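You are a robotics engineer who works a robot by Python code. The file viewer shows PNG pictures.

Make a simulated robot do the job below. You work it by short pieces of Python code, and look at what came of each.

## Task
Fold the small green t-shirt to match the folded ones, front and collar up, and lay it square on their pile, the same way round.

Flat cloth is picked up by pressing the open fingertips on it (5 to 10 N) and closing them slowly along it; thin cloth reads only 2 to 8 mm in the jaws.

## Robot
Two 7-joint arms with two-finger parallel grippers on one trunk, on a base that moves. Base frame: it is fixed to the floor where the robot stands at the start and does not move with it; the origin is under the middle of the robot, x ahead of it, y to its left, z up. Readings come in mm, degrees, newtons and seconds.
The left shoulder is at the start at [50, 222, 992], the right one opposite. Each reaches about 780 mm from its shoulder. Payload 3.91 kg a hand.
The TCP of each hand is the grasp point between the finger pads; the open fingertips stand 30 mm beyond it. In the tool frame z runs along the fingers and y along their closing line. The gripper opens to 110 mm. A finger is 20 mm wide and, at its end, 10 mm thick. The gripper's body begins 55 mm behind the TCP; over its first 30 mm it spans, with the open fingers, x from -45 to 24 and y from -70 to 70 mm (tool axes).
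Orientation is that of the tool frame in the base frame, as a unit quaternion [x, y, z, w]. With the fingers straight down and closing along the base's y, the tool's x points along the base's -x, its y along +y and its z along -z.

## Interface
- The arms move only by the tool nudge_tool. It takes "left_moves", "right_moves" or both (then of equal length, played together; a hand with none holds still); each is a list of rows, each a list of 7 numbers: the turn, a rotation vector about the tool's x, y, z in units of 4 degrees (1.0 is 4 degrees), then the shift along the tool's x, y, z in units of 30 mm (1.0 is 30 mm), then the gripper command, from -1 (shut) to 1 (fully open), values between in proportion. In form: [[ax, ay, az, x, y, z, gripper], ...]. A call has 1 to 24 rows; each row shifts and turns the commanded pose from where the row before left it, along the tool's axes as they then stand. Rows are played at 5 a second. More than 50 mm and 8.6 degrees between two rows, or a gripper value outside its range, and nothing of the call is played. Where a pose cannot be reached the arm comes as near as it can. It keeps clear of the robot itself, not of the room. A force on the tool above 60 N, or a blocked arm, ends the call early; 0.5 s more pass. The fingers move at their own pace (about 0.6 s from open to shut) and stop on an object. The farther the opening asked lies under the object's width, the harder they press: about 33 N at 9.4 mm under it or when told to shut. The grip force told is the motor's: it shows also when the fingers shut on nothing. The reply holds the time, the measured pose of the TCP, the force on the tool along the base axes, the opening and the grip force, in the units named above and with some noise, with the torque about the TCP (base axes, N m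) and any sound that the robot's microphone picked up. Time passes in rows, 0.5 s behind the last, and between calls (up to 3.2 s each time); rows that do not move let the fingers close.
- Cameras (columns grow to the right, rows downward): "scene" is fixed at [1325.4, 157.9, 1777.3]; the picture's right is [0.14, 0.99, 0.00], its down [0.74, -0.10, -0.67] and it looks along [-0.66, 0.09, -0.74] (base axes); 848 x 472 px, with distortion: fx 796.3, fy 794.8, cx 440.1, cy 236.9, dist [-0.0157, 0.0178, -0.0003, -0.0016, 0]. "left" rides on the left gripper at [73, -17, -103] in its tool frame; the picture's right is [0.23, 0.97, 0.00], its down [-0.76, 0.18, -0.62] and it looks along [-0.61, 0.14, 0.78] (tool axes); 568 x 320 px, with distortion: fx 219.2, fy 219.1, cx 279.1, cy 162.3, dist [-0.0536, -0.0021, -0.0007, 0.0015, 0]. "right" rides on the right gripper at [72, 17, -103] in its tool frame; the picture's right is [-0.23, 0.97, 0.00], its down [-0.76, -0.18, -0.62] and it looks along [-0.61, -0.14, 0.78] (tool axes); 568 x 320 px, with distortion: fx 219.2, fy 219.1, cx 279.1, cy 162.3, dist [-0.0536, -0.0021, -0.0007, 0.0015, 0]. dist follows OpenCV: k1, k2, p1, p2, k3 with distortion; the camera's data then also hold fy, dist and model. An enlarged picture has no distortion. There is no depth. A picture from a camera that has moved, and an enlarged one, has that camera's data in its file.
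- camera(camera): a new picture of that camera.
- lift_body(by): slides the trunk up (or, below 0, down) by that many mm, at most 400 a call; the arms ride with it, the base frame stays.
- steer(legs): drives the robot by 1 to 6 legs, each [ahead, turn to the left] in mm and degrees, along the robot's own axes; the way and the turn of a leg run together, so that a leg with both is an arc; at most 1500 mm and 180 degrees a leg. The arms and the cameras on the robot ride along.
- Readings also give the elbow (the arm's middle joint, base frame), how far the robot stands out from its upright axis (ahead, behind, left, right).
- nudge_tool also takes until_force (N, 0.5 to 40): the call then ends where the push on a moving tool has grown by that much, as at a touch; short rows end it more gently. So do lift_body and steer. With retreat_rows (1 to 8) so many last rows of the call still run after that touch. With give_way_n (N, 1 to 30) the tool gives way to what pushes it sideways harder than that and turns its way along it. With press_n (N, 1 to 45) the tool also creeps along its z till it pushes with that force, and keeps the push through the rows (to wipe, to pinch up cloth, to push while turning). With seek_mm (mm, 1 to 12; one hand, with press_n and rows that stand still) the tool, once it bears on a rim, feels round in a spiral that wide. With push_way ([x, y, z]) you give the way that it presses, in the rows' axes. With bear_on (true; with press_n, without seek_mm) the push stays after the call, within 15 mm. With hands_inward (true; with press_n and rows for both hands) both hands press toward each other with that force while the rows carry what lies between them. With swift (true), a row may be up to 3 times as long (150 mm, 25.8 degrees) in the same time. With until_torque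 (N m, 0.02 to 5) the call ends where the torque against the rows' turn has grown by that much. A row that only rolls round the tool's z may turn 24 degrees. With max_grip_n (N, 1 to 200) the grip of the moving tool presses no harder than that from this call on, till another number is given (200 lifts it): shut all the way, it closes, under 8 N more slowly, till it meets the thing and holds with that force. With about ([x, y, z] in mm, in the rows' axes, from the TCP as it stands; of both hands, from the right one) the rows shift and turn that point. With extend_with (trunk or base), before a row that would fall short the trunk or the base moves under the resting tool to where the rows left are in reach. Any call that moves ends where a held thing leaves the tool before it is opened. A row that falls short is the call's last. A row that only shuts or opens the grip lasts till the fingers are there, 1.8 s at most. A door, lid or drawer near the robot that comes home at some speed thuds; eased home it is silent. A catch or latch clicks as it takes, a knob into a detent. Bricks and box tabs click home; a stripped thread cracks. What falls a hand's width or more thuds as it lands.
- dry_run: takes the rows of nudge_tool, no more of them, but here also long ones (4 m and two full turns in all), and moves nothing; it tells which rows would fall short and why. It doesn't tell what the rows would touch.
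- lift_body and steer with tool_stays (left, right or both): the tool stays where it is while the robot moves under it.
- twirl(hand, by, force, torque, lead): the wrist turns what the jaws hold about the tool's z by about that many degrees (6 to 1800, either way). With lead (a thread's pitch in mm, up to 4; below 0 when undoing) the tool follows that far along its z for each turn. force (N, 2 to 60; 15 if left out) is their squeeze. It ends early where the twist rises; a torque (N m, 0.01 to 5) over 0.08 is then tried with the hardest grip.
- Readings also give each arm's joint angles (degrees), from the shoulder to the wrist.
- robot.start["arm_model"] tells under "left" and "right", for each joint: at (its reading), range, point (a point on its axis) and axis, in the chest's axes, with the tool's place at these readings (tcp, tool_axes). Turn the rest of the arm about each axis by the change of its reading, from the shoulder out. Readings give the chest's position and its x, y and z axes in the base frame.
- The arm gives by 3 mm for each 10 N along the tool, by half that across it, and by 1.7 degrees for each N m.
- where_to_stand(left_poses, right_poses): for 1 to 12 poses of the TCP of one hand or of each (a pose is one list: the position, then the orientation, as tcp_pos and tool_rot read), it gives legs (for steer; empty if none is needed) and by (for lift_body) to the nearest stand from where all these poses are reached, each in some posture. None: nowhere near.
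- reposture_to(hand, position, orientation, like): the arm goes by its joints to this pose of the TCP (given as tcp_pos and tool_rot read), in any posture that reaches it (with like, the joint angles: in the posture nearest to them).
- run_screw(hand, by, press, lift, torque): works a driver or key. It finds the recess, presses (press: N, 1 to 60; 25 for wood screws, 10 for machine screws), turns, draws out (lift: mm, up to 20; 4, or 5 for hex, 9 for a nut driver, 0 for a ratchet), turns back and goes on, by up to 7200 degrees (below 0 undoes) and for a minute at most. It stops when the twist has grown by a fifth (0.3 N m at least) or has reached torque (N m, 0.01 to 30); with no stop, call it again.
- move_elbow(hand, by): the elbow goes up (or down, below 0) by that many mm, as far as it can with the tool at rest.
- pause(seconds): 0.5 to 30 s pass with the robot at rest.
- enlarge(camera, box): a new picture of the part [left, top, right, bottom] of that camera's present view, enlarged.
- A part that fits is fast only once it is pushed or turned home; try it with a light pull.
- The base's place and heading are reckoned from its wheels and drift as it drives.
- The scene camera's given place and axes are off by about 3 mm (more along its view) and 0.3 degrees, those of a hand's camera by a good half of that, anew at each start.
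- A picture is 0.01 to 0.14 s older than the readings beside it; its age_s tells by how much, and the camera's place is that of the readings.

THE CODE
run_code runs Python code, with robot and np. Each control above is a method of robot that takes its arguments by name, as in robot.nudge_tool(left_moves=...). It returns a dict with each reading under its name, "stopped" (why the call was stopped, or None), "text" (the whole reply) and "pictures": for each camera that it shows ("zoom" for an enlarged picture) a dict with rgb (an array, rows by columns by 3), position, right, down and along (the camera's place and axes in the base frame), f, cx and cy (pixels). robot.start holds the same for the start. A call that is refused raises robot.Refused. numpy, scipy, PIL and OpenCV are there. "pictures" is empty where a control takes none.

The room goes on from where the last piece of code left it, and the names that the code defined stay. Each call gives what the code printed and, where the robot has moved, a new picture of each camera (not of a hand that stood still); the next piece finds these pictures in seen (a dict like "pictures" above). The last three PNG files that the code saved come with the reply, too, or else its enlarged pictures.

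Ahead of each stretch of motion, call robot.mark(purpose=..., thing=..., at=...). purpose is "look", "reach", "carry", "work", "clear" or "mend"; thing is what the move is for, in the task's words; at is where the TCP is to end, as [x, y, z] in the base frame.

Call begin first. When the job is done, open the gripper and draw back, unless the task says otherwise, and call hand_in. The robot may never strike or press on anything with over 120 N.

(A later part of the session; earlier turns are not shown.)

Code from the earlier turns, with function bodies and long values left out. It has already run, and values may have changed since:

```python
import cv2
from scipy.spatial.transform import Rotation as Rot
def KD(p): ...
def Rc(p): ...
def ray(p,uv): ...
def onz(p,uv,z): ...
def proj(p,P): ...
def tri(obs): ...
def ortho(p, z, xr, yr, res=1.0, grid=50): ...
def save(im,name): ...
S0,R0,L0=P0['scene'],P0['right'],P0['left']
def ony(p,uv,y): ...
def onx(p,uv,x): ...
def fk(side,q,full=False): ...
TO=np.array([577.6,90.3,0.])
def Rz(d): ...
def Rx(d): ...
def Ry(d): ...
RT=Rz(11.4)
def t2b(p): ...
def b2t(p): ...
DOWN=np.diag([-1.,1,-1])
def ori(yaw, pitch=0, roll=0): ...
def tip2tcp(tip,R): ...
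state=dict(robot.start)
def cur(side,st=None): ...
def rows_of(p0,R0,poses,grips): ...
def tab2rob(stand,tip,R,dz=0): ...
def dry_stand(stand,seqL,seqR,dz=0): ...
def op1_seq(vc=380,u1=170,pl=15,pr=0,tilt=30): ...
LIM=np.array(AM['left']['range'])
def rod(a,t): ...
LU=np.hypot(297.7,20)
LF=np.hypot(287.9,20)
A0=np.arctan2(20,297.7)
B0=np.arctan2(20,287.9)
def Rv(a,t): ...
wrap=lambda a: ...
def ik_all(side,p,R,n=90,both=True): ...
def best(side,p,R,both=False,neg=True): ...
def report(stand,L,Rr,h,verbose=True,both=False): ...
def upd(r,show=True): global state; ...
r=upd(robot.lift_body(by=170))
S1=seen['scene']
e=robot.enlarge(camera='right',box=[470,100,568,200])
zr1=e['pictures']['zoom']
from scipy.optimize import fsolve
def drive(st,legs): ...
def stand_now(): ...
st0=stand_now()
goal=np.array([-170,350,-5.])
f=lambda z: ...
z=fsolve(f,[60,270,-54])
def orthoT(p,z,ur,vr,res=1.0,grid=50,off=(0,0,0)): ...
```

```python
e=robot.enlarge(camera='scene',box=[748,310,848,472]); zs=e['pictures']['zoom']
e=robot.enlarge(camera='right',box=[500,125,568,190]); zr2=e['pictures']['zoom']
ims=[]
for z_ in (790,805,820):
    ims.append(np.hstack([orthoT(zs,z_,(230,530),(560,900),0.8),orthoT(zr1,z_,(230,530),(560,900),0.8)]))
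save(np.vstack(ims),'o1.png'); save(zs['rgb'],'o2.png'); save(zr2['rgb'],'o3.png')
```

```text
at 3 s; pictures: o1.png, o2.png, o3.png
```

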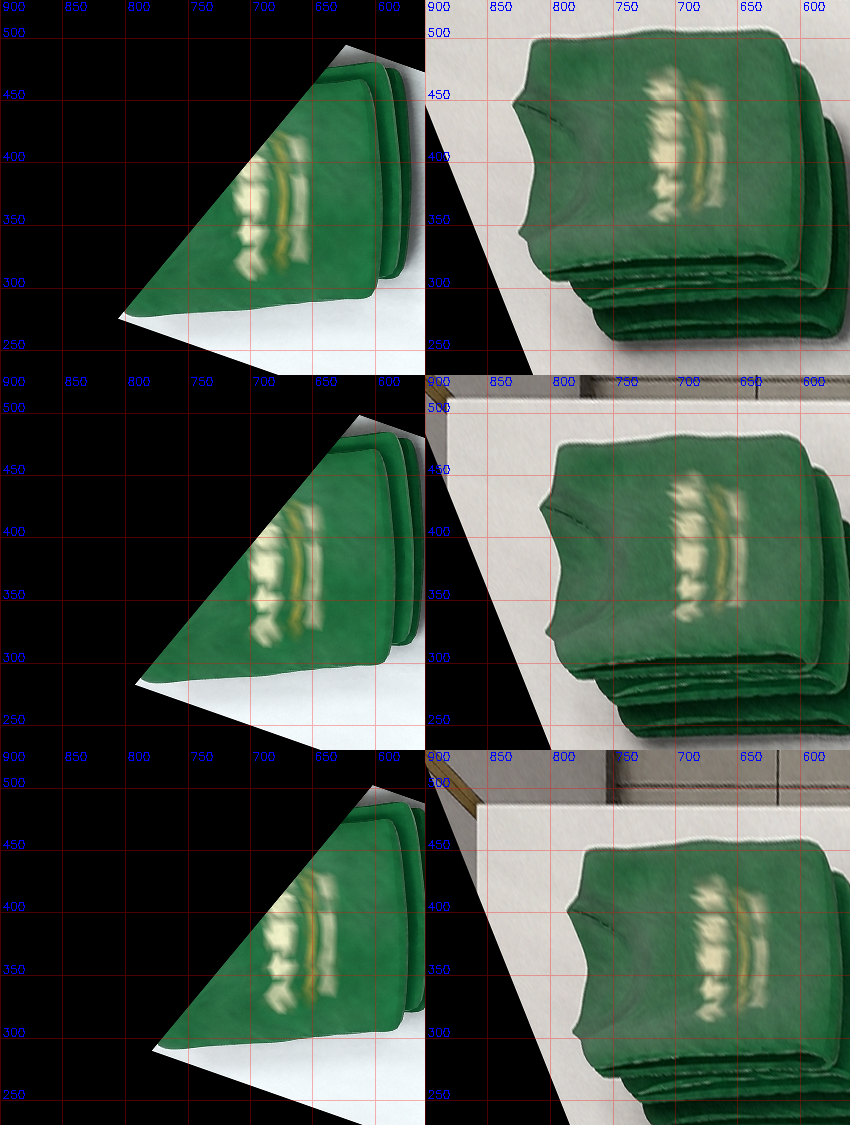

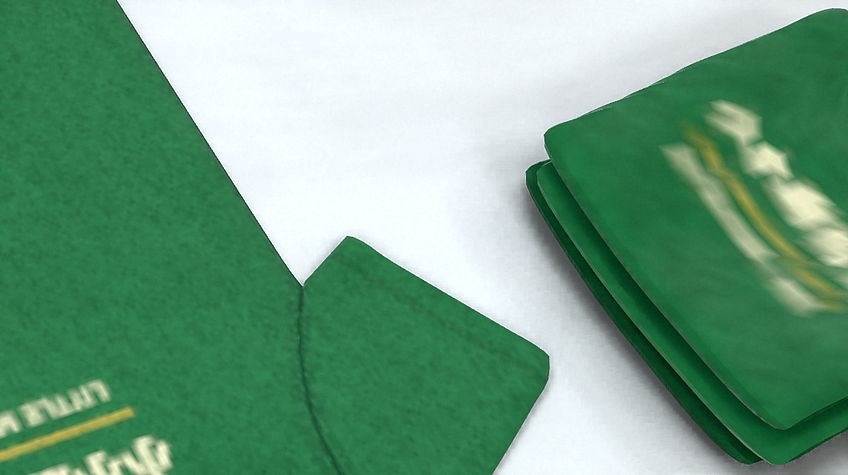

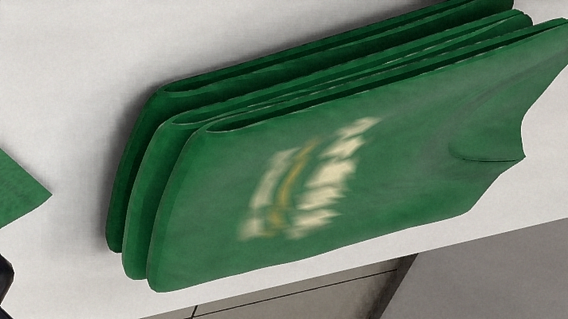

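```python
def r2t(st,x,y,z): 
    return np.array([st[0],st[1],0])+Rz(st[2])@np.array([x,y,z],float)
def segd(a,b,c,d):
    t=np.linspace(0,1,15)[:,None]; A=a+(b-a)*t; B=c+(d-c)*t
    return np.linalg.norm(A[:,None]-B[None],axis=2).min()
def clear(bl,br,pl,pr):
    SL=np.array([50,222,0.]);SR=np.array([50,-222,0.])
    A=[SL,bl[1],bl[2],pl];B=[SR,br[1],br[2],pr]
    return min(segd(A[i],A[i+1],B[j],B[j+1]) for i in range(3) for j in range(3))
def rep2(stand,L,Rr,h,verbose=False):
    out=[]
    for i,((tl,Rl),(tr,Rr_)) in enumerate(zip(L,Rr)):
        st=stand[i] if np.ndim(stand)>1 else stand
        PL=tab2rob(st,tl,Rl,h);PR=tab2rob(st,tr,Rr_,h)
        bl=best('left',*PL); br=best('right',*PR)
        out.append((-1 if bl is None else int(bl[3]),-1 if br is None else int(br[3]),int(clear(bl,br,PL[0],PR[0])) if bl is not None and br is not None else 0))
        if verbose: print(i,'L',None if bl is None else (bl[0].round(),bl[1].round()),' R',None if br is None else (br[0].round(),br[1].round()))
    return out
def op1_A(st,x1=400,yc=40,pl=15,tilt=30,half=195):
    L=[((455,381,850),ori(0,pl)),((455,381,752),ori(0,pl))]; Rr=[((70,381,850),ori(0,0)),((70,381,752),ori(0,0))]
    yaw=90+st[2]
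    def pair(c,yw,p1,p2,roll=0):
        d=Rz(yw)@np.array([half,0,0]); L.append((c+d,ori(yw,p1,roll))); Rr.append((c-d,ori(yw,p2,roll)))
    pair(np.array([250,381,1000.]),15,pl,0); pair(r2t(st,x1-50,yc,1120),yaw,0,0,-15)
    pair(r2t(st,x1+175,yc,930),yaw,0,0,-15); pair(r2t(st,x1,yc,775),yaw,0,0,-tilt)
    return L,Rr
def op2_A(st,st2,x1=400,yc=40,farleft=True,pf=10,pn=20):
    F=[];N=[];SS=[]
    for z in (760,1000):
        F.append((r2t(st,x1+153,yc,z),ori(st[2],pf))); N.append((r2t(st,x1+22,yc,z),ori(st[2],pn))); SS.append(st)
    for v,z,ro in ((830,1040,10),(700,900,5),(595,835,20)):
        F.append(((447,v,z),ori(0,pf,ro))); N.append(((317,v,z),ori(0,pn,ro))); SS.append(st2)
    return (SS,F,N) if farleft else (SS,N,F)
for st in [(-190,560,-35),(-180,540,-30),(-190,600,-38)]:
    for h in (1100,1161):
        print(st,h,rep2(st,*op1_A(st),h))
        for a_ in (5,20):
            st2=drive(st,[[70,a_-st[2]]])
            print('    ',st2,'L far',rep2(*op2_A(st,st2),h),'R far',rep2(*op2_A(st,st2,farleft=False),h))
```

```text
(-190, 560, -35) 1100 [(39, 29, 291), (43, 34, 283), (28, 31, 325), (17, 22, 390), (39, 40, 389), (12, 13, 389)]
     [-123.7  542.2    5. ] L far [(34, 30, 133), (32, 31, 123), (27, -1, 0), (37, 18, 107), (11, 33, 106)] R far [(35, 18, 133), (32, 19, 124), (29, -1, 0), (28, -1, 0), (25, 38, 133)]
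     [-123.2  551.2   20. ] L far [(34, 30, 133), (32, 31, 123), (16, 15, 12), (10, 37, 67), (-1, 18, 0)] R far [(35, 18, 133), (32, 19, 124), (35, -1, 0), (37, 35, 133), (9, 53, 133)]
(-190, 560, -35) 1161 [(43, 31, 288), (33, 37, 268), (32, 27, 328), (17, 18, 390), (39, 42, 389), (19, 21, 389)]
     [-123.7  542.2    5. ] L far [(31, 30, 129), (34, 31, 131), (31, -1, 0), (39, 18, 111), (7, 37, 104)] R far [(41, 14, 127), (29, 21, 131), (28, -1, 0), (29, -1, 0), (25, 36, 131)]
     [-123.2  551.2   20. ] L far [(31, 30, 129), (34, 31, 131), (22, 17, 33), (10, 37, 69), (-1, 22, 0)] R far [(41, 14, 127), (29, 21, 131), (38, -1, 0), (37, 35, 133), (9, 56, 133)]
(-180, 540, -30) 1100 [(40, 23, 289), (39, 28, 280), (29, 25, 324), (17, 22, 390), (39, 40, 390), (12, 13, 390)]
     [-112.7  525.1    5. ] L far [(34, 30, 133), (32, 31, 123), (27, -1, 0), (37, 15, 109), (17, 33, 114)] R far [(35, 18, 133), (32, 19, 124), (29, -1, 0), (25, -1, 0), (27, 37, 133)]
     [-112.5  534.1   20. ] L far [(34, 30, 133), (32, 31, 123), (22, 12, 21), (16, 34, 75), (-1, 18, 0)] R far [(35, 18, 133), (32, 19, 124), (36, -1, 0), (39, 32, 133), (13, 52, 133)]
(-180, 540, -30) 1161 [(40, 25, 286), (33, 35, 266), (32, 21, 327), (17, 18, 390), (39, 42, 390), (19, 21, 389)]
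     [-112.7  525.1    5. ] L far [(31, 30, 129), (34, 31, 131), (31, -1, 0), (40, 15, 113), (15, 37, 113)] R far [(41, 14, 127), (29, 21, 131), (26, -1, 0), (26, -1, 0), (27, 35, 133)]
     [-112.5  534.1   20. ] L far [(31, 30, 129), (34, 31, 131), (27, 13, 38), (16, 34, 77), (-1, 22, 0)] R far [(41, 14, 127), (29, 21, 131), (37, -1, 0), (40, 32, 133), (13, 55, 133)]
(-190, 600, -38) 1100 [(40, 31, 289), (36, 36, 279), (28, 35, 326), (17, 22, 390), (39, 40, 390), (12, 13, 390)]
     [-124.4  580.6    5. ] L far [(34, 30, 133), (32, 31, 123), (27, 1, 68), (34, 26, 112), (-1, 28, 0)] R far [(35, 18, 133), (32, 19, 124), (31, -1, 0), (31, 13, 128), (19, 45, 130)]
     [-123.8  589.5   20. ] L far [(34, 30, 133), (32, 31, 123), (11, 24, 19), (3, 35, 67), (-1, 14, 0)] R far [(35, 18, 133), (32, 19, 124), (36, -1, 0), (31, 40, 133), (1, 51, 133)]
(-190, 600, -38) 1161 [(41, 34, 285), (18, 39, 253), (32, 31, 329), (17, 18, 390), (39, 42, 390), (19, 21, 390)]
     [-124.4  580.6    5. ] L far [(31, 30, 129), (34, 31, 131), (31, 2, 80), (34, 26, 114), (-1, 32, 0)] R far [(41, 14, 127), (29, 21, 131), (28, -1, 0), (32, 13, 129), (19, 43, 129)]
     [-123.8  589.5   20. ] L far [(31, 30, 129), (34, 31, 131), (18, 25, 42), (2, 36, 68), (-1, 18, 0)] R far [(41, 14, 127), (29, 21, 131), (38, 14, 133), (31, 42, 133), (1, 55, 133)]
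at 3 s; pictures: none, as the robot has not moved
```

```python
st0=stand_now(); goal=np.array([-190,590,-36.])
f=lambda z: drive(st0,[[80,z[0]],[z[1],0],[160,z[2]]])-goal
z=fsolve(f,[80,500,-105]); legs=[[80,float(z[0])],[float(z[1]),0],[160,float(z[2])]]; print(legs, drive(st0,legs[:1]),drive(st0,legs[:2]))
robot.mark(purpose='reach',thing='small green t-shirt',at=[float(x) for x in t2b(r2t(goal,277,341,1170))])
r=upd(robot.steer(legs=legs)); print(stand_now()); print(r['text'])
```

```text
[[80, 79.44973458354714], [529.1326781670172, 0], [160, -104.24973458354714]] [-519.4   60.    68.2] [-323.4  551.4   68.2]
t 13.4 stopped None base [268.3, 622.8, -26.6] chest [269.0, 623.4, 1161.4]
  left tipT [ 231.9  682.6 1141.8] F [1.5, 0.2, 0.9] w 110.0 0.0 q [  14.  116.   15.  120.  128. -100.   34.]
  right tipT [  42.4  440.1 1206.5] F [-0.3, 1.2, 0.4] w 110.0 0.1 q [135.   9. -85.  93. 135. -98.  89.]
   cut short leg 3
[-197.9  583.1  -38. ]
time: 13.4
left_tcp_pos: [670.0, 805.3, 1171.8]
left_tool_rot: [0.228, 0.974, 0.0, 0.0]
left_wrist_force: [1.5, 0.2, 0.9]
left_torque: [0.01, -0.03, -0.14]
left_gripper_width: 110.0
left_gripper_force: 0.0
left_joint angles: [13.7, 116.0, 15.4, 120.4, 127.6, -100.4, 34.5]
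left_elbow: [520.0, 1043.0, 1297.0]
right_tcp_pos: [532.2, 530.0, 1236.5]
right_tool_rot: [0.23, 0.973, 0.001, 0.0]
right_wrist_force: [-0.3, 1.2, 0.4]
right_torque: [-0.19, -0.07, 0.0]
right_gripper_width: 110.0
right_gripper_force: 0.1
right_joint angles: [134.7, 9.0, -84.7, 92.8, 135.3, -98.1, 89.3]
right_elbow: [390.0, 285.0, 1372.0]
trunk travel left (down, up): [-403.0, 79.0]
robot x, y, heading: [268.3, 622.8, -26.6]
stands out: [330.0, 290.0, 560.0, 300.0]
chest position: [269.0, 623.4, 1161.4]
chest axes: [[0.8948, -0.4464, 0.0001], [0.4464, 0.8948, 0.0001], [-0.0001, 0.0, 1.0]]
cut short: leg 3
at 13 s; pictures: scene, right, left
```

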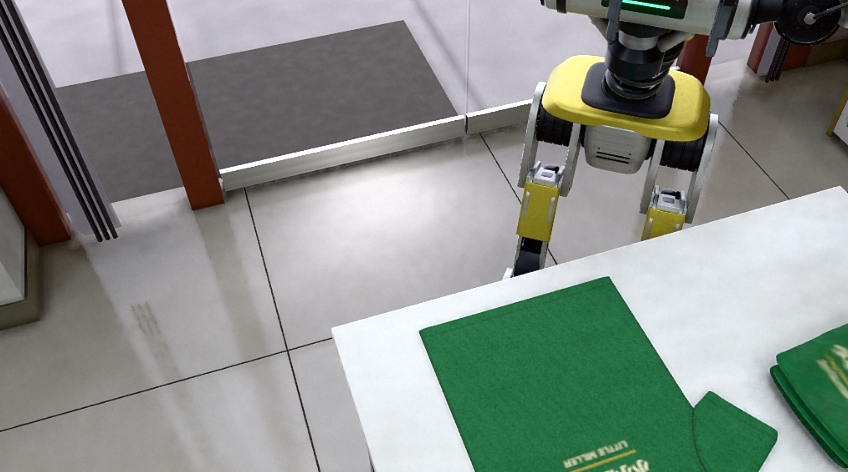

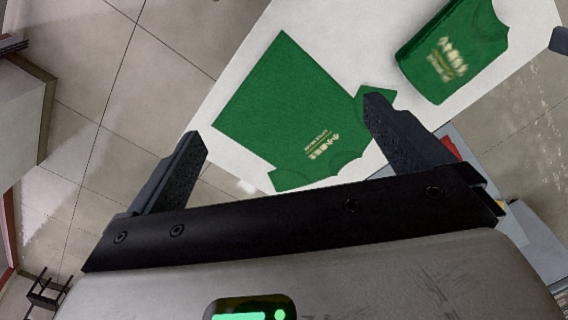

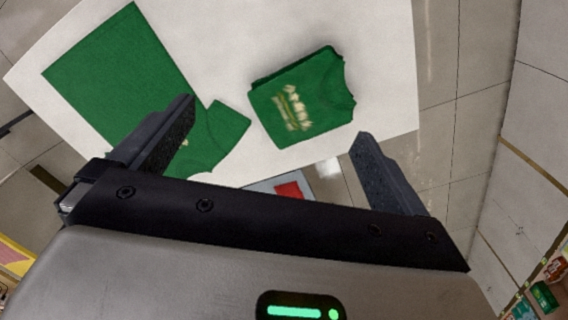

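```python
R2=seen['right']; L2=seen['left']; S2=seen['scene']
zR=robot.enlarge(camera='right',box=[190,10,420,205])['pictures']['zoom']
zRp=robot.enlarge(camera='right',box=[370,0,540,120])['pictures']['zoom']
zLp=robot.enlarge(camera='left',box=[225,30,385,165])['pictures']['zoom']
save(orthoT(zR,752,(-20,620),(-30,660),0.75),'o1.png')
save(np.hstack([orthoT(zLp,812,(240,520),(530,850),0.6),orthoT(zRp,812,(240,520),(530,850),0.6)]),'o2.png')
save(orthoT(L2,750,(-50,650),(-30,1020),1),'o3.png')
```

```text
at 13 s; pictures: o1.png, o2.png, o3.png
```

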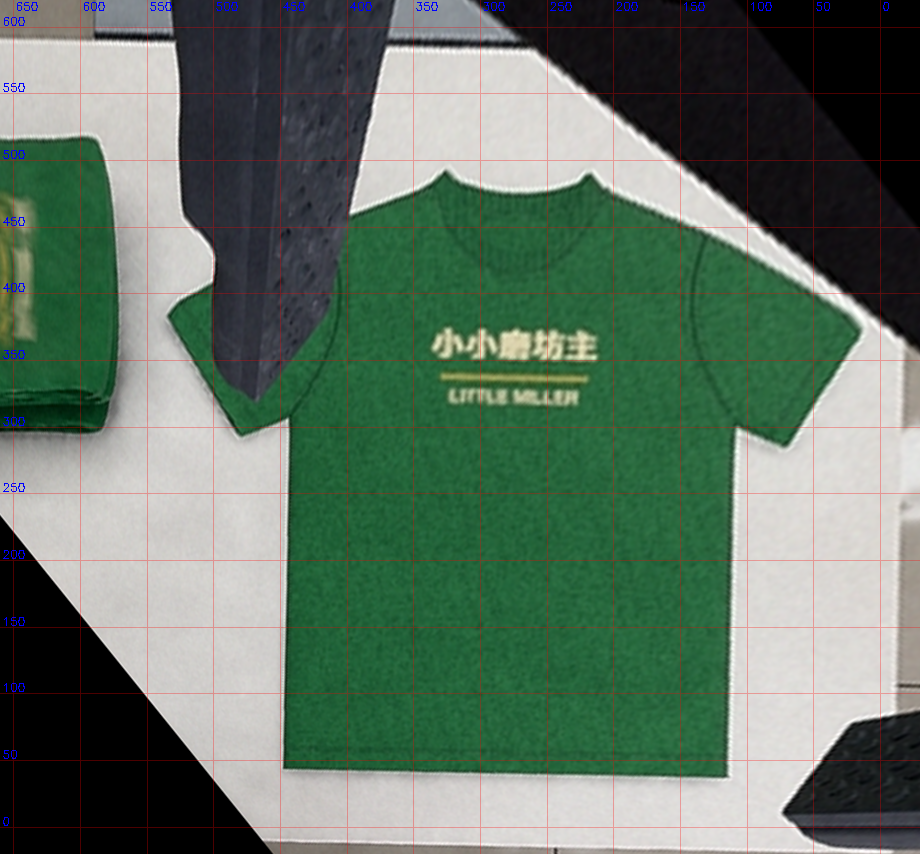

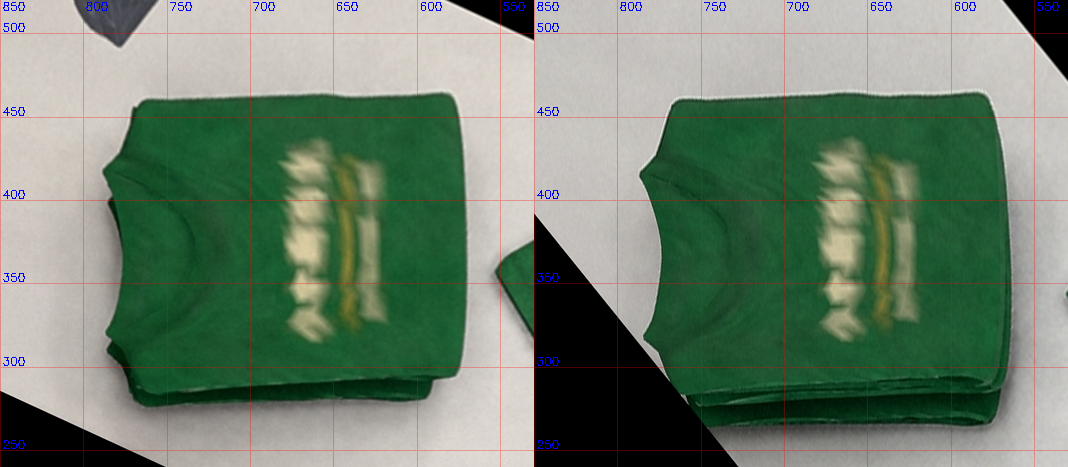

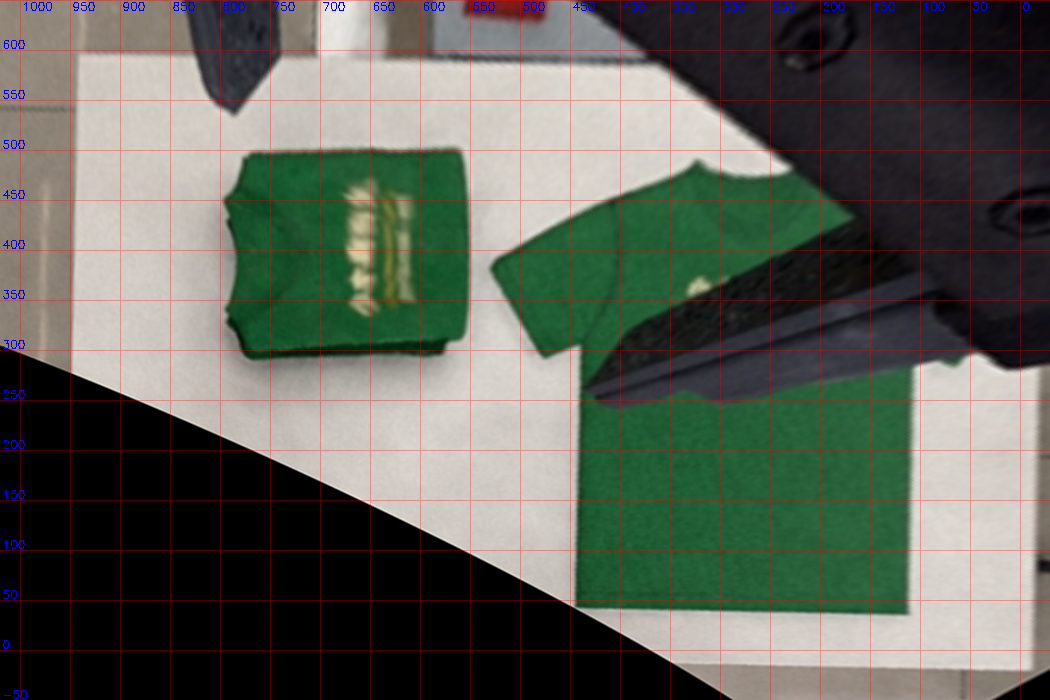

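```python
def greenmask(rgb):
    f=rgb.astype(float); return (f[...,1]-0.5*(f[...,0]+f[...,2]))/(f.sum(-1)/3+20)
zLs=robot.enlarge(camera='left',box=[20,0,260,185])['pictures']['zoom']
def edge_line(p,z,a,b,w=14,n=25):
    # fit a line to the green edge near segment a-b (table coords); returns point, direction
    a=np.array(a,float);b=np.array(b,float); d=(b-a)/np.linalg.norm(b-a); nn=np.array([-d[1],d[0]]); pts=[]
    G=cv2.GaussianBlur(p['rgb'].astype(np.float32),(0,0),0.5)[...,0]
    for t in np.linspace(0.1,0.9,n):
        s_=np.linspace(-w,w,113); P=(a+(b-a)*t)[None]+s_[:,None]*nn
        uv=proj(p,np.c_[P,np.full(len(P),z)]@RT.T+TO).astype(np.float32)
        if uv.min()<1 or uv[:,0].max()>G.shape[1]-2 or uv[:,1].max()>G.shape[0]-2: continue
        g=cv2.remap(G,uv[None,:,0],uv[None,:,1],cv2.INTER_LINEAR)[0]
        lo,hi=g[:12].mean(),g[-12:].mean()
        if abs(lo-hi)<50: continue
        k=np.argmin(np.abs(g-(lo+hi)/2)); pts.append(P[k])
    pts=np.array(pts); c=pts.mean(0); v=np.linalg.svd(pts-c)[2][0]; v*=np.sign(v@d)
    return c,v
def isect(l1,l2):
    t=np.linalg.solve(np.c_[l1[1],-l2[1]],l2[0]-l1[0]); return l1[0]+l1[1]*t[0]
def hem_corners(p,z,A,B,C,D):
    h=edge_line(p,z,A,B); r_=edge_line(p,z,A,C); l_=edge_line(p,z,B,D)
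    return isect(h,r_),isect(h,l_),np.degrees(np.arctan2(r_[1][1],r_[1][0])),np.degrees(np.arctan2(l_[1][1],l_[1][0]))
for z_ in (748,752,756):
    print(z_,'R',hem_corners(zR,z_,(37.5,114.5),(44.5,447),(290,109),(295,443)))
    print(z_,'L',hem_corners(zLs,z_,(37.5,113),(44,445),(270,109),(230,442)))
    print(z_,'S',hem_corners(S2,z_,(50,128),(51,460),(280,128),(295,461)))
# hip position by two robot places
stA=np.array([0,-0.9,0.2]); stB=np.array([268.3,622.8,-26.6])
def in_rob(p,st,off=(0,0)):
    Q=Rz(-st[2]); q=dict(p); q['position']=Q@(np.array(p['position'])-[st[0]+off[0],st[1]+off[1],0])
    for k in ('right','down','along'): q[k]=Q@np.array(p[k])
    return q
a_=in_rob(S1,stA); b_=in_rob(S2,stB+[0,0,1.1],(3,15))
for nm,u1_,u2_ in [('slots',(271,96),(613,155)),('yellow low',(266,67),(615,127)),('R thigh top',(184,50),(540,84)),('L thigh top',(347,36),(714,115)),('R shin top',(221,144),(541,185)),('L shin top',(337,133),(666,212))]:
    print(nm,tri([(a_,u1_),(b_,u2_)]))
```

```text
748 R (array([ 37.2, 112.4]), array([ 43.6, 447.7]), np.float64(-1.2098739251365678), np.float64(-1.0916252341275832))
748 L (array([ 35.1, 110.1]), array([ 42.1, 445.1]), np.float64(-1.2315598911022696), np.float64(-1.2385612924079639))
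748 S (array([ 44.7, 127.4]), array([ 44.4, 462.7]), np.float64(-0.08191995486593856), np.float64(-0.01174001520740018))
752 R (array([ 36.8, 114.8]), array([ 43.3, 448.1]), np.float64(-1.1444334197906354), np.float64(-1.1285683802535493))
752 L (array([ 36.1, 114.6]), array([ 42.9, 447.1]), np.float64(-1.241510271156189), np.float64(-1.213684818709374))
752 S (array([ 47.3, 126.4]), array([ 47.2, 460.6]), np.float64(-0.0531761984013117), np.float64(-0.011739585166406132))
756 R (array([ 36.5, 117.6]), array([ 42.9, 448.5]), np.float64(-1.2295061495498076), np.float64(-1.1166935469516208))
756 L (array([ 37.1, 119.1]), array([ 43.9, 449.2]), np.float64(-1.2372454157675359), np.float64(-1.261661293746237))
756 S (array([ 50. , 125.8]), array([ 49.9, 458.5]), np.float64(-0.11210096632212842), np.float64(-0.011739585166406157))
slots (array([-31.2,  -5.3, 748.8]), [1.2, 1.2])
yellow low (array([-60.9, -10.4, 796.7]), [5.4, 5.4])
R thigh top (array([-121.2, -173.8,  815.2]), [3.1, 3.1])
L thigh top (array([-140.3,  163.4,  804.9]), [2.1, 2.1])
R shin top (array([ -44. , -135.2,  620. ]), [3.6, 3.6])
L shin top (array([-15.6, 119.8, 645.9]), [2.0, 2.0])
at 13 s; pictures: 023_zoom.png
```

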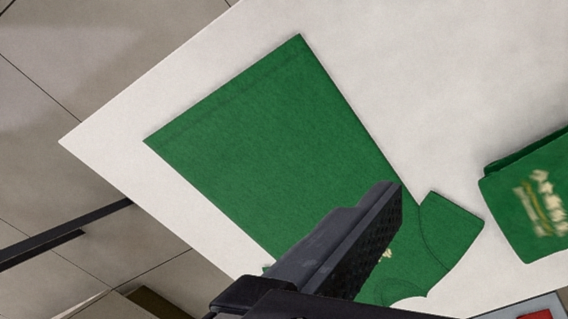

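```python
SH0=np.array([39.9,281.4]); SHA=-1.17
def sh(s_,t_,z): 
    return np.array([*SH0,0])+Rz(SHA)@np.array([s_,t_,z],float)
def toB(tip,R): return t2b(tip2tcp(tip,R)),RT@R
def tipT(side,st=None):
    p,R=cur(side,st); return b2t(p+30*R[:,2]),RT.T@R
def chestpose(tip,R,h=None):
    st=stand_now(); return tab2rob(st,tip,R,state['chest position'][2] if h is None else h)
RL0=ori(180+SHA,-8); RR0=ori(SHA,0)
print(RL0[:,2])
for z_ in (880,752):
    Q,E,W,mg=ik_all('left',*chestpose(sh(400,88,z_),RL0,1051),both=False)
    for q,e_,m_ in list(zip(Q,E,mg))[::5]: print(z_,q,e_,round(m_))
```

```text
[ 0.1 -0.  -1. ]
880 [  76.7   -2.6    1.    36.7   -6.9 -107.  -143.3] [344. 209. -49.] 8
880 [  77.6    3.5  -18.1   36.7   14.  -106.6 -136.7] [344.7 234.1 -45.3] 8
880 [  80.5    8.9  -37.4   36.7   34.6 -104.  -130.7] [344.5 256.4 -33.2] 11
880 [  85.1   13.1  -57.3   36.7   54.5  -99.5 -126. ] [343.6 273.3 -14.3] 15
880 [  91.    15.5  -77.8   36.7   73.8  -93.8 -123.2] [342.  282.7   9.3] 21
880 [  97.4   15.7  -98.6   36.7   92.8  -87.5 -122.5] [340.  283.5  34.6] 28
880 [ 103.4   13.7 -119.1   36.7  111.9  -81.3 -123.8] [337.7 275.5  58.6] 28
880 [ 108.3    9.8 -139.2   36.7  131.5  -75.8 -127.3] [335.4 259.8  78.4] 8
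880 [ 106.6  -15.9  131.6   36.7 -132.7  -75.6 -154.7] [332.1 155.   70.2] 7
880 [ 101.1  -19.1  110.9   36.7 -113.   -80.9 -158.2] [333.4 142.4  48.2] 4
880 [  94.6  -20.2   89.7   36.7  -93.9  -87.1 -159.7] [335.3 138.1  23.3] 3
880 [  88.2  -19.1   68.5   36.7  -74.9  -93.5 -159.1] [337.6 142.6  -1.6] 4
880 [  82.7  -15.8   47.8   36.7  -55.6  -99.2 -156.4] [339.9 155.4 -23.4] 7
880 [  78.8  -10.9   27.9   36.7  -35.7 -103.8 -151.9] [341.9 174.9 -39.6] 11
880 [  76.9   -5.1    8.6   36.7  -15.2 -106.5 -145.9] [343.6 198.8 -48. ] 8
880 [  79.8    7.9  -33.5   36.7 -149.5  104.7   48.2] [344.6 252.3 -36.2] 10
880 [  84.1   12.4  -53.3   36.7 -129.4  100.6   53.2] [343.9 270.5 -18.5] 14
880 [  89.7   15.2  -73.7   36.7 -110.    95.    56.4] [342.4 281.5   4.3] 20
880 [ 96.1  15.8 -94.4  36.7 -91.   88.8  57.5] [340.4 284.   29.5] 26
880 [ 102.3   14.2 -115.1   36.7  -72.    82.5   56.6] [338.1 277.8  54. ] 32
880 [ 107.4   10.7 -135.2   36.7  -52.5   76.8   53.6] [335.9 263.5  74.9] 12
880 [107.5 -15.1 135.7  36.7  43.3  74.7  26.2] [331.9 158.4  74.1] 8
880 [102.3 -18.6 115.1  36.7  63.1  79.8  22.3] [333.1 144.3  53. ] 4
880 [ 96.  -20.2  94.   36.7  82.3  85.8  20.4] [334.9 138.3  28.4] 3
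880 [ 89.5 -19.5  72.7  36.7 101.3  92.2  20.6] [337.1 141.    3.2] 4
880 [ 83.7 -16.6  51.9  36.7 120.5  98.2  22.9] [339.4 152.3 -19.5] 6
880 [ 79.5 -12.   31.8  36.7 140.2 103.   27.1] [341.5 170.6 -36.9] 11
880 [ 77.1  -6.3  12.4  36.7 160.6 106.2  32.8] [343.3 193.8 -47. ] 3
752 [  65.4   -2.5    0.7   33.5   -6.7  -92.6 -142. ] [ 328.7  209.6 -105.8] 21
752 [  66.2    3.1  -18.5   33.5   12.7  -92.3 -136.2] [ 330.   232.  -102.6] 23
752 [  68.9    8.1  -37.9   33.5   32.   -90.1 -130.8] [332.3 251.8 -91.9] 25
752 [  73.2   11.9  -57.9   33.5   50.9  -86.2 -126.4] [335.3 266.8 -75.2] 29
752 [  78.5   14.   -78.3   33.5   69.8  -81.1 -123.5] [338.6 275.  -54.4] 31
752 [  84.3   14.1  -98.9   33.5   88.7  -75.4 -122.4] [341.8 275.6 -32. ] 31
752 [  89.8   12.3 -119.3   33.5  108.1  -69.6 -123.3] [344.6 268.4 -10.7] 28
752 [  94.3    8.7 -139.3   33.5  128.4  -64.5 -126.3] [346.6 254.3   6.9] 8
752 [  92.6  -14.8  131.    33.5 -130.3  -64.1 -153.3] [342.  160.8  -0.1] 8
752 [  87.5  -17.7  110.4   33.5 -109.9  -69.1 -156.5] [338.8 149.7 -19.5] 5
752 [  81.7  -18.6   89.4   33.5  -90.4  -74.9 -157.6] [335.5 146.  -41.6] 4
752 [  75.8  -17.5   68.4   33.5  -71.4  -80.6 -156.6] [332.5 150.2 -63.7] 5
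752 [  70.9  -14.6   47.8   33.5  -52.6  -85.8 -153.9] [330.1 161.7 -83. ] 8
752 [  67.3  -10.1   27.8   33.5  -33.7  -89.8 -149.6] [328.7 179.2 -97.3] 13
752 [  65.5   -4.7    8.4   33.5  -14.4  -92.2 -144.3] [ 328.5  200.5 -104.9] 18
752 [  68.2    7.2  -34.    33.5 -151.9   90.7   48.2] [331.8 248.2 -94.6] 12
752 [  72.2   11.2  -53.8   33.5 -132.8   87.1   52.8] [334.6 264.3 -78.9] 28
752 [  77.4   13.7  -74.2   33.5 -114.    82.2   56.1] [337.9 274.  -58.8] 31
752 [ 83.2  14.2 -94.8  33.5 -95.1  76.6  57.6] [341.2 276.1 -36.4] 31
752 [  88.8   12.8 -115.3   33.5  -75.9   70.8   57.1] [344.1 270.4 -14.7] 31
752 [  93.5    9.5 -135.4   33.5  -55.8   65.4   54.5] [346.2 257.6   3.8] 12
752 [ 93.4 -14.  135.   33.5  45.5  63.2  27.6] [342.6 163.8   3.3] 9
752 [ 88.6 -17.2 114.5  33.5  66.1  68.1  24. ] [339.4 151.4 -15.3] 6
752 [ 82.9 -18.6  93.6  33.5  85.8  73.7  22.5] [336.1 146.1 -37.1] 4
752 [ 77.  -17.9  72.5  33.5 104.8  79.5  23. ] [333.  148.7 -59.4] 5
752 [ 71.8 -15.3  51.8  33.5 123.6  84.8  25.5] [330.5 158.9 -79.5] 8
752 [ 67.9 -11.1  31.8  33.5 142.5  89.1  29.4] [328.9 175.3 -95. ] 12
752 [ 65.8  -5.8  12.3  33.5 161.7  91.8  34.6] [ 328.4  196.1 -104. ] 2
at 13 s; pictures: none, as the robot has not moved
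```

```python
from scipy.interpolate import CubicSpline, PchipInterpolator
from scipy.spatial.transform import Slerp, RotationSpline
def G(w): return float(np.clip(w/55-1,-1,1))
def plan(side,wps,ns,ease=True):
    # wps: list of (tip in table frame, R in table frame, opening); ns: rows per stretch. Smooth path from the present pose.
    t0,R0_=tipT(side); w0=GW[side]
    T=np.r_[0,np.cumsum(ns)].astype(float); P=np.array([t0]+[np.array(w[0],float) for w in wps]); N=int(T[-1])
    tt=np.arange(1,N+1.)
    if ease:
        x=tt/N; tt=N*(0.45*x+0.55*(3*x*x-2*x**3)) if len(wps)==1 else tt
    pos=PchipInterpolator(T,P)(tt)
    Rs=Slerp(T,Rot.from_matrix([R0_]+[w[1] for w in wps]))(np.clip(tt,0,N)).as_matrix()
    ws=np.interp(tt,T,[w0]+[w[2] for w in wps])
    return [(p,R,w) for p,R,w in zip(pos,Rs,ws)]
def torows(side,pl):
    return rows_of(*cur(side),[toB(p,R) for p,R,w in pl],[G(w) for p,R,w in pl])
def chk(rows):
    a=np.array(rows); return len(a),round(np.linalg.norm(a[:,3:6],axis=1).max()*30,1),round(np.linalg.norm(a[:,:3],axis=1).max()*4,1)
GW={'left':110.,'right':110.}
def go(L=None,R=None,dry=False,**kw):
    a={}
    if L is not None: a['left_moves']=torows('left',L)
    if R is not None: a['right_moves']=torows('right',R)
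    print({k:chk(v) for k,v in a.items()})
    d=robot.dry_run(**a)
    bad=any('short' in k and d[k] for k in d) 
    if dry or bad:
        print('DRY:',d['text']); return None
    r=upd(robot.nudge_tool(**a,**kw))
    if L is not None: GW['left']=L[-1][2]
    if R is not None: GW['right']=R[-1][2]
    return r
def mark(purpose,thing,tip): robot.mark(purpose=purpose,thing=thing,at=[round(float(x),1) for x in t2b(np.array(tip)+[0,0,30])])
TS='small green t-shirt'
mark('reach',TS,sh(400,88,753))
upd(robot.lift_body(by=-110))
p,R=toB(sh(400,88,870),RL0)
r=upd(robot.reposture_to(hand='left',position=[float(x) for x in p],orientation=[float(x) for x in Rot.from_matrix(R).as_quat()],like=[96,16,-98,37,93,-86,-122]))
LA=plan('left',[(sh(400,88,810),RL0,60)],[12]); RA=plan('right',[(sh(22,88,810),RR0,60)],[12])
go(LA,RA,dry=True)
for c in ('left','right','scene'): globals()['pic_'+c]=robot.camera(camera=c)['pictures'][c]
```

```text
t 15.3 stopped None base [268.2, 622.8, -26.6] chest [269.0, 623.5, 1051.5]
  left tipT [ 231.9  682.8 1032.3] F [0.4, 1.5, 0.2] w 110.0 0.0 q [  14.  116.   15.  120.  128. -100.   34.]
  right tipT [  42.6  440.5 1097. ] F [1.4, -0.9, -1.2] w 110.0 0.0 q [135.   9. -85.  93. 135. -98.  89.]
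t 19.2 stopped None base [268.3, 622.8, -26.6] chest [269.1, 623.4, 1050.9]
  left tipT [442.1 361.3 870. ] F [0.4, 1.2, 1.6] w 110.0 0.1 q [  95.   16.  -93.   36.   88.  -88. -123.]
  right tipT [  42.8  440.3 1096.5] F [1.4, 0.0, 0.4] w 110.0 0.2 q [134.   9. -84.  93. 135. -98.  90.]
{'left_moves': (12, np.float64(6.3), np.float64(0.0)), 'right_moves': (12, np.float64(31.3), np.float64(3.9))}
DRY: every row is in reach
at 19 s; pictures: scene, right, left
```

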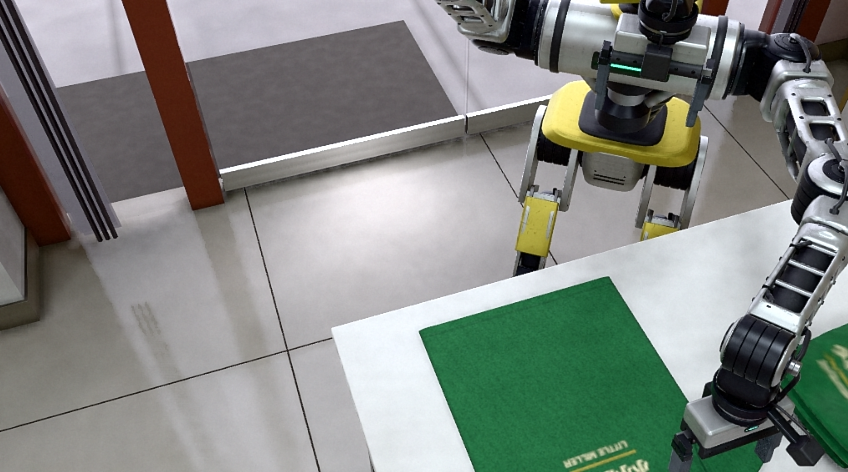

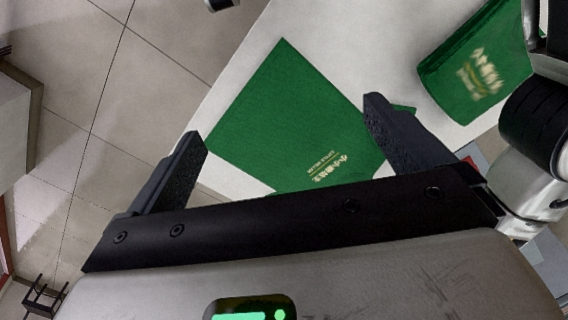

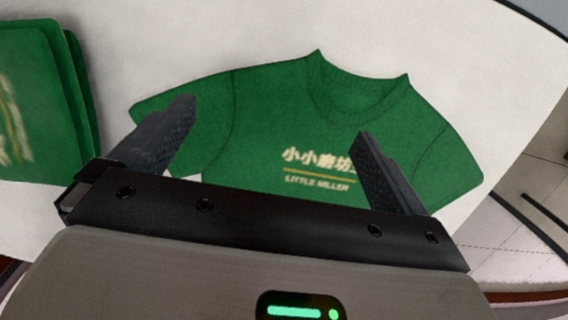

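```python
zl=robot.enlarge(camera='left',box=[200,30,440,165])['pictures']['zoom']
def drawT(im,pts,ur,vr,res,col=(255,255,0),closed=True):
    q=np.array([[(vr[1]-p[1])/res,(ur[1]-p[0])/res] for p in pts]).round().astype(np.int32)
    cv2.polylines(im,[q],closed,col,1)
ur,vr,res=(280,520),(0,560),0.55
im=orthoT(pic_left,753,ur,vr,res)
for t_ in (53,123): drawT(im,[sh(400+a,t_+b_,0) for a,b_ in ((-10,-5),(10,-5),(10,5),(-10,5))],ur,vr,res)
drawT(im,[sh(200,0,0),sh(470,0,0)],ur,vr,res,closed=False)
save(zl['rgb'],'o1.png'); save(im,'o2.png')
```

```text
at 19 s; pictures: o1.png, o2.png
```

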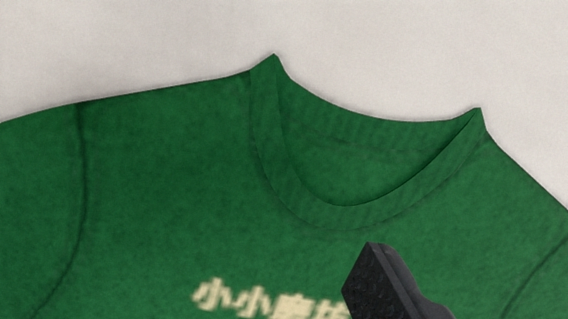

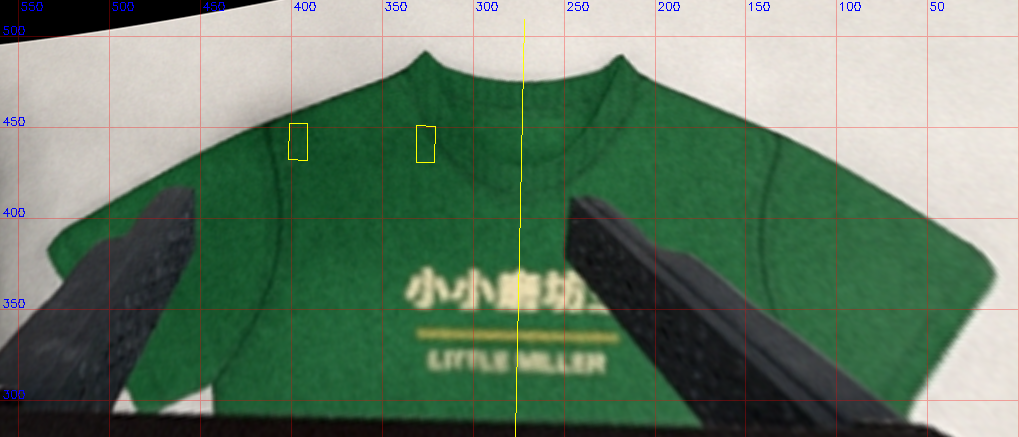

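```python
LA=plan('left',[(sh(400,88,762),RL0,60)],[14]); RA=plan('right',[(sh(22,88,840),RR0,60),(sh(22,88,762),RR0,60)],[9,5])
r=go(LA,RA)
zr=robot.enlarge(camera='right',box=[120,0,440,180])['pictures']['zoom']
```

```text
{'left_moves': (14, np.float64(9.8), np.float64(0.0)), 'right_moves': (14, np.float64(38.3), np.float64(4.1))}
t 22.5 stopped None base [268.3, 622.8, -26.6] chest [269.0, 623.5, 1050.9]
  left tipT [441.3 361.7 762.1] F [-0.1, 1.5, 1.3] w 60.3 0.1 q [  84.   15.  -93.   36.   84.  -78. -121.]
  right tipT [ 63.1 368.9 761.8] F [-0.7, -1.3, -0.6] w 60.1 0.0 q [  98.   15. -111.  111.   90.  -70.   58.]
   left joints allow a turn about the tool's z of [50.0, -290.0]
   right joints allow a turn about the tool's z of [110.0, -230.0]
at 22 s; pictures: scene, right, left, 034_zoom.png
```

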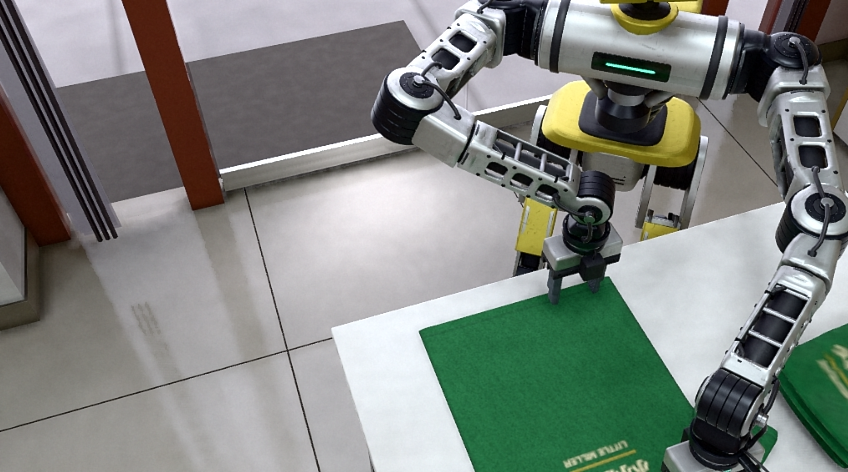

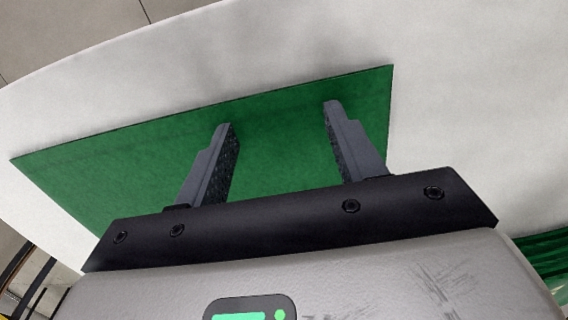

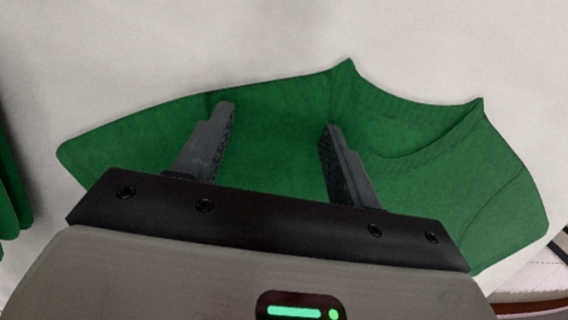

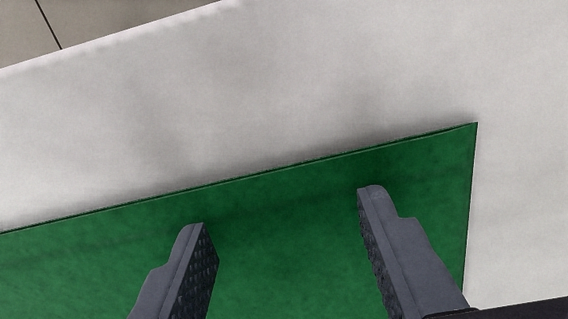

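```python
def pinch_rows(w0,nstill=7,step=6):
    ws=[w0]*nstill+list(np.arange(w0-step,0,-step))+[0,0,0]
    return [[0,0,0,0,0,0,G(w)] for w in ws]
rows=pinch_rows(60); print(len(rows))
mark('work',TS,sh(400,88,752))
r=upd(robot.nudge_tool(left_moves=rows,right_moves=rows,press_n=8)); GW.update(left=0.,right=0.)
print(r['text'])
zr=robot.enlarge(camera='right',box=[170,40,410,175])['pictures']['zoom']
zl=robot.enlarge(camera='left',box=[170,40,410,175])['pictures']['zoom']
```

```text
19
t 36.4 stopped None base [268.3, 622.8, -26.6] chest [268.0, 623.8, 1050.8]
  left tipT [443.2 360.9 753.6] F [0.5, 1.4, 9.1] w 4.2 32.8 q [  83.   14.  -92.   33.   83.  -77. -123.]
  right tipT [ 63.5 369.4 752.5] F [0.6, 0.9, 6.3] w 7.8 3.6 q [  96.   15. -112.  111.   88.  -69.   58.]
   left joints allow a turn about the tool's z of [50.0, -290.0]
   right joints allow a turn about the tool's z of [110.0, -230.0]
time: 36.4
left_tcp_pos: [936.4, 531.1, 783.3]
left_tool_rot: [0.993, 0.089, 0.072, -0.003]
left_wrist_force: [0.5, 1.4, 9.1]
left_mean force: [0.58, 1.51, 7.54]
left_torque: [0.11, 0.45, -0.25]
left_gripper_width: 4.2
left_gripper_force: 32.8
left_joint angles: [82.6, 13.8, -92.4, 32.6, 83.0, -76.9, -123.0]
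left_elbow: [697.0, 716.0, 1012.0]
right_tcp_pos: [566.6, 464.8, 782.5]
right_tool_rot: [-0.09, 0.996, 0.002, 0.004]
right_wrist_force: [0.6, 0.9, 6.3]
right_mean force: [-0.04, -0.3, 7.49]
right_torque: [-0.01, 0.09, 0.17]
right_gripper_width: 7.8
right_gripper_force: 3.6
right_joint angles: [96.2, 14.8, -111.6, 110.9, 88.2, -68.8, 58.5]
right_elbow: [450.0, 220.0, 1075.0]
left joints allow a turn about the tool's z of: [50.0, -290.0]
right joints allow a turn about the tool's z of: [110.0, -230.0]
trunk travel left (down, up): [-293.0, 189.0]
robot x, y, heading: [268.3, 622.8, -26.6]
stands out: [700.0, 290.0, 330.0, 340.0]
chest position: [268.0, 623.8, 1050.8]
chest axes: [[0.8951, -0.4458, 0.0015], [0.4458, 0.8951, 0.0003], [-0.0015, 0.0004, 1.0]]
at 36 s; pictures: scene, right, left, 037_zoom.png, 038_zoom.png
```

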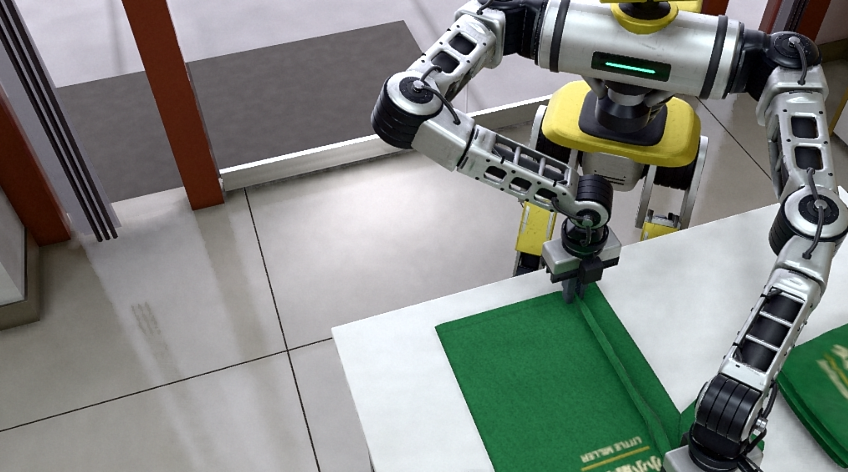

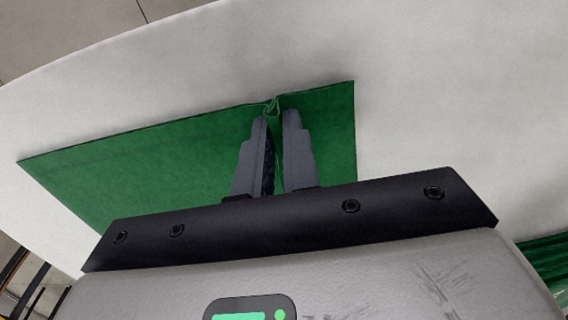

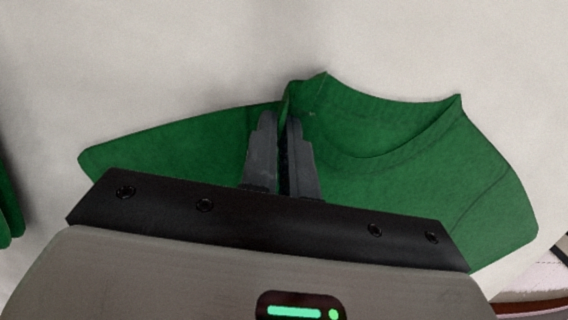

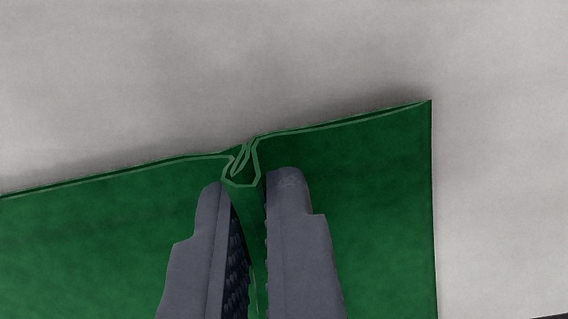

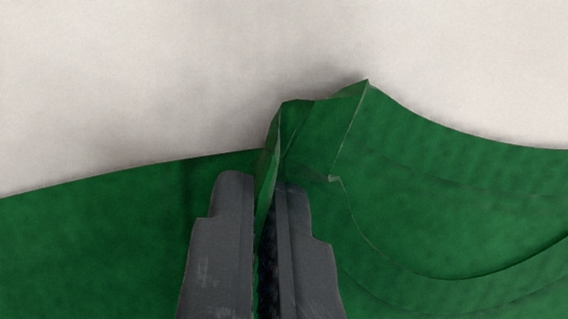

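```python
r=upd(robot.pause(seconds=0.5))
zr=robot.enlarge(camera='right',box=[220,80,330,142])['pictures']['zoom']
zs=robot.enlarge(camera='scene',box=[420,250,780,472])['pictures']['zoom']
```

```text
t 36.9 stopped None base [268.3, 622.8, -26.6] chest [268.0, 623.8, 1050.9]
  left tipT [443.2 360.9 753.6] F [0.5, 1.6, 9.0] w 4.2 33.0 q [  83.   14.  -92.   33.   83.  -77. -123.]
  right tipT [ 63.5 369.4 752.5] F [0.6, 0.8, 6.4] w 7.8 3.6 q [  96.   15. -112.  111.   88.  -69.   58.]
at 37 s; pictures: scene, 041_zoom.png, 042_zoom.png
```

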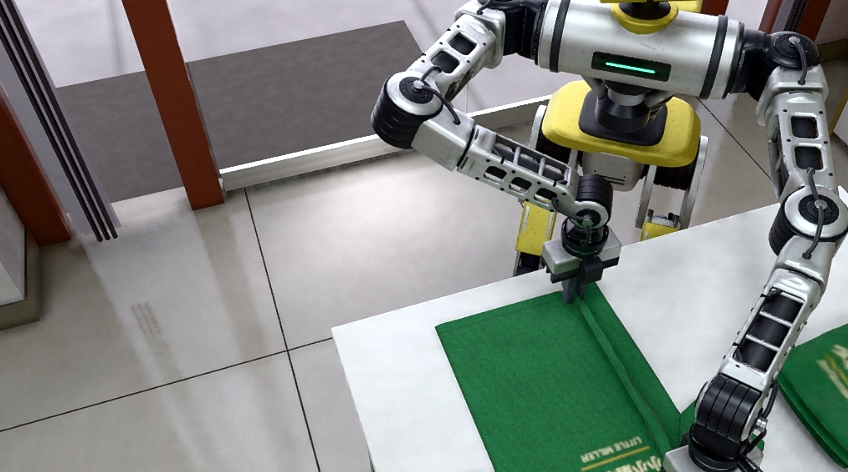

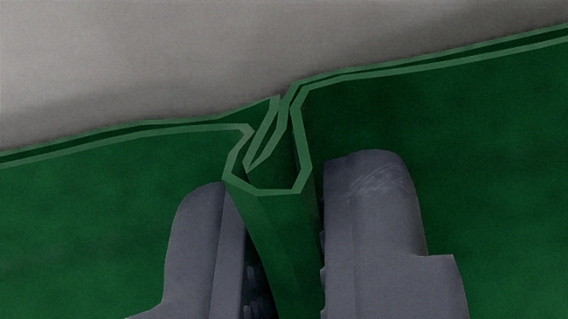

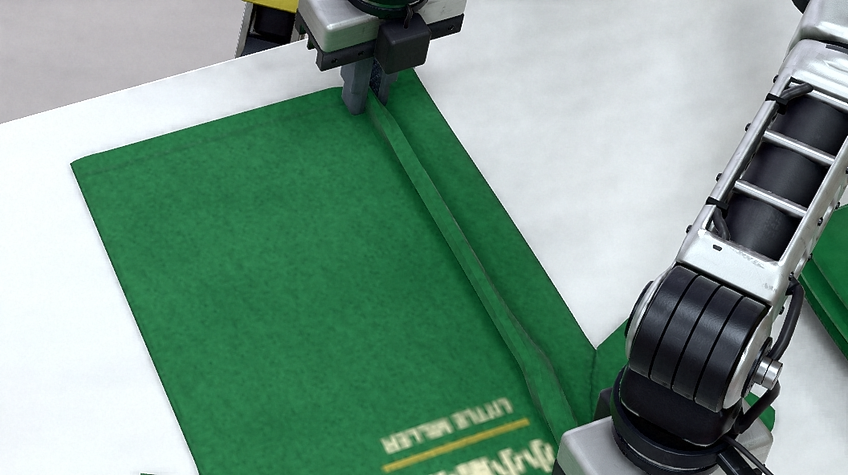

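```python
HALF=189.5
def pair(c,yaw,tilt=0,half=None):
    half=half or HALF
    Rp=Rz(yaw)@Rx(-tilt); d=Rz(yaw)@np.array([half,0,0]); c=np.array(c,float)
    return (c+d,Rp@ori(180,-8)),(c-d,Rp@ori(0,0))
def pairplan(wps,ns,w=0):
    A=[pair(*x) for x in wps]
    return plan('left',[(*a[0],w) for a in A],ns),plan('right',[(*a[1],w) for a in A],ns)
def pairpath(poses,w=0):
    A=[pair(*x) for x in poses]
    return [(*a[0],w) for a in A],[(*a[1],w) for a in A]
c0=(tipT('left')[0]+tipT('right')[0])/2; print(c0)
mark('work',TS,[443,340,860])
zs_=[0,0,4,12,24,38,54,70,85,97,104]
poses=[((c0[0]-0.05*dz,c0[1]-0.2*dz,c0[2]+dz),-1.2) for dz in zs_]
r=go(*pairpath(poses))
zr=robot.enlarge(camera='right',box=[120,0,440,180])['pictures']['zoom']
zs=robot.enlarge(camera='scene',box=[420,200,848,472])['pictures']['zoom']
```

```text
[253.3 365.1 753.1]
{'left_moves': (11, np.float64(16.3), np.float64(0.5)), 'right_moves': (11, np.float64(16.3), np.float64(0.5))}
t 40.2 stopped None base [268.3, 622.8, -26.6] chest [269.1, 623.4, 1051.8]
  left tipT [437.6 339.4 850.9] F [2.2, 1.6, 0.9] w 4.2 32.7 q [  91.    9.  -89.   26.   83.  -88. -126.]
  right tipT [ 59.1 348.5 853.6] F [0.7, -0.4, -0.9] w 3.9 28.3 q [ 106.   21. -102.  113.  102.  -79.   53.]
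   left joints allow a turn about the tool's z of [40.0, -290.0]
   right joints allow a turn about the tool's z of [160.0, -220.0]
at 40 s; pictures: scene, right, left, 046_zoom.png, 047_zoom.png
```

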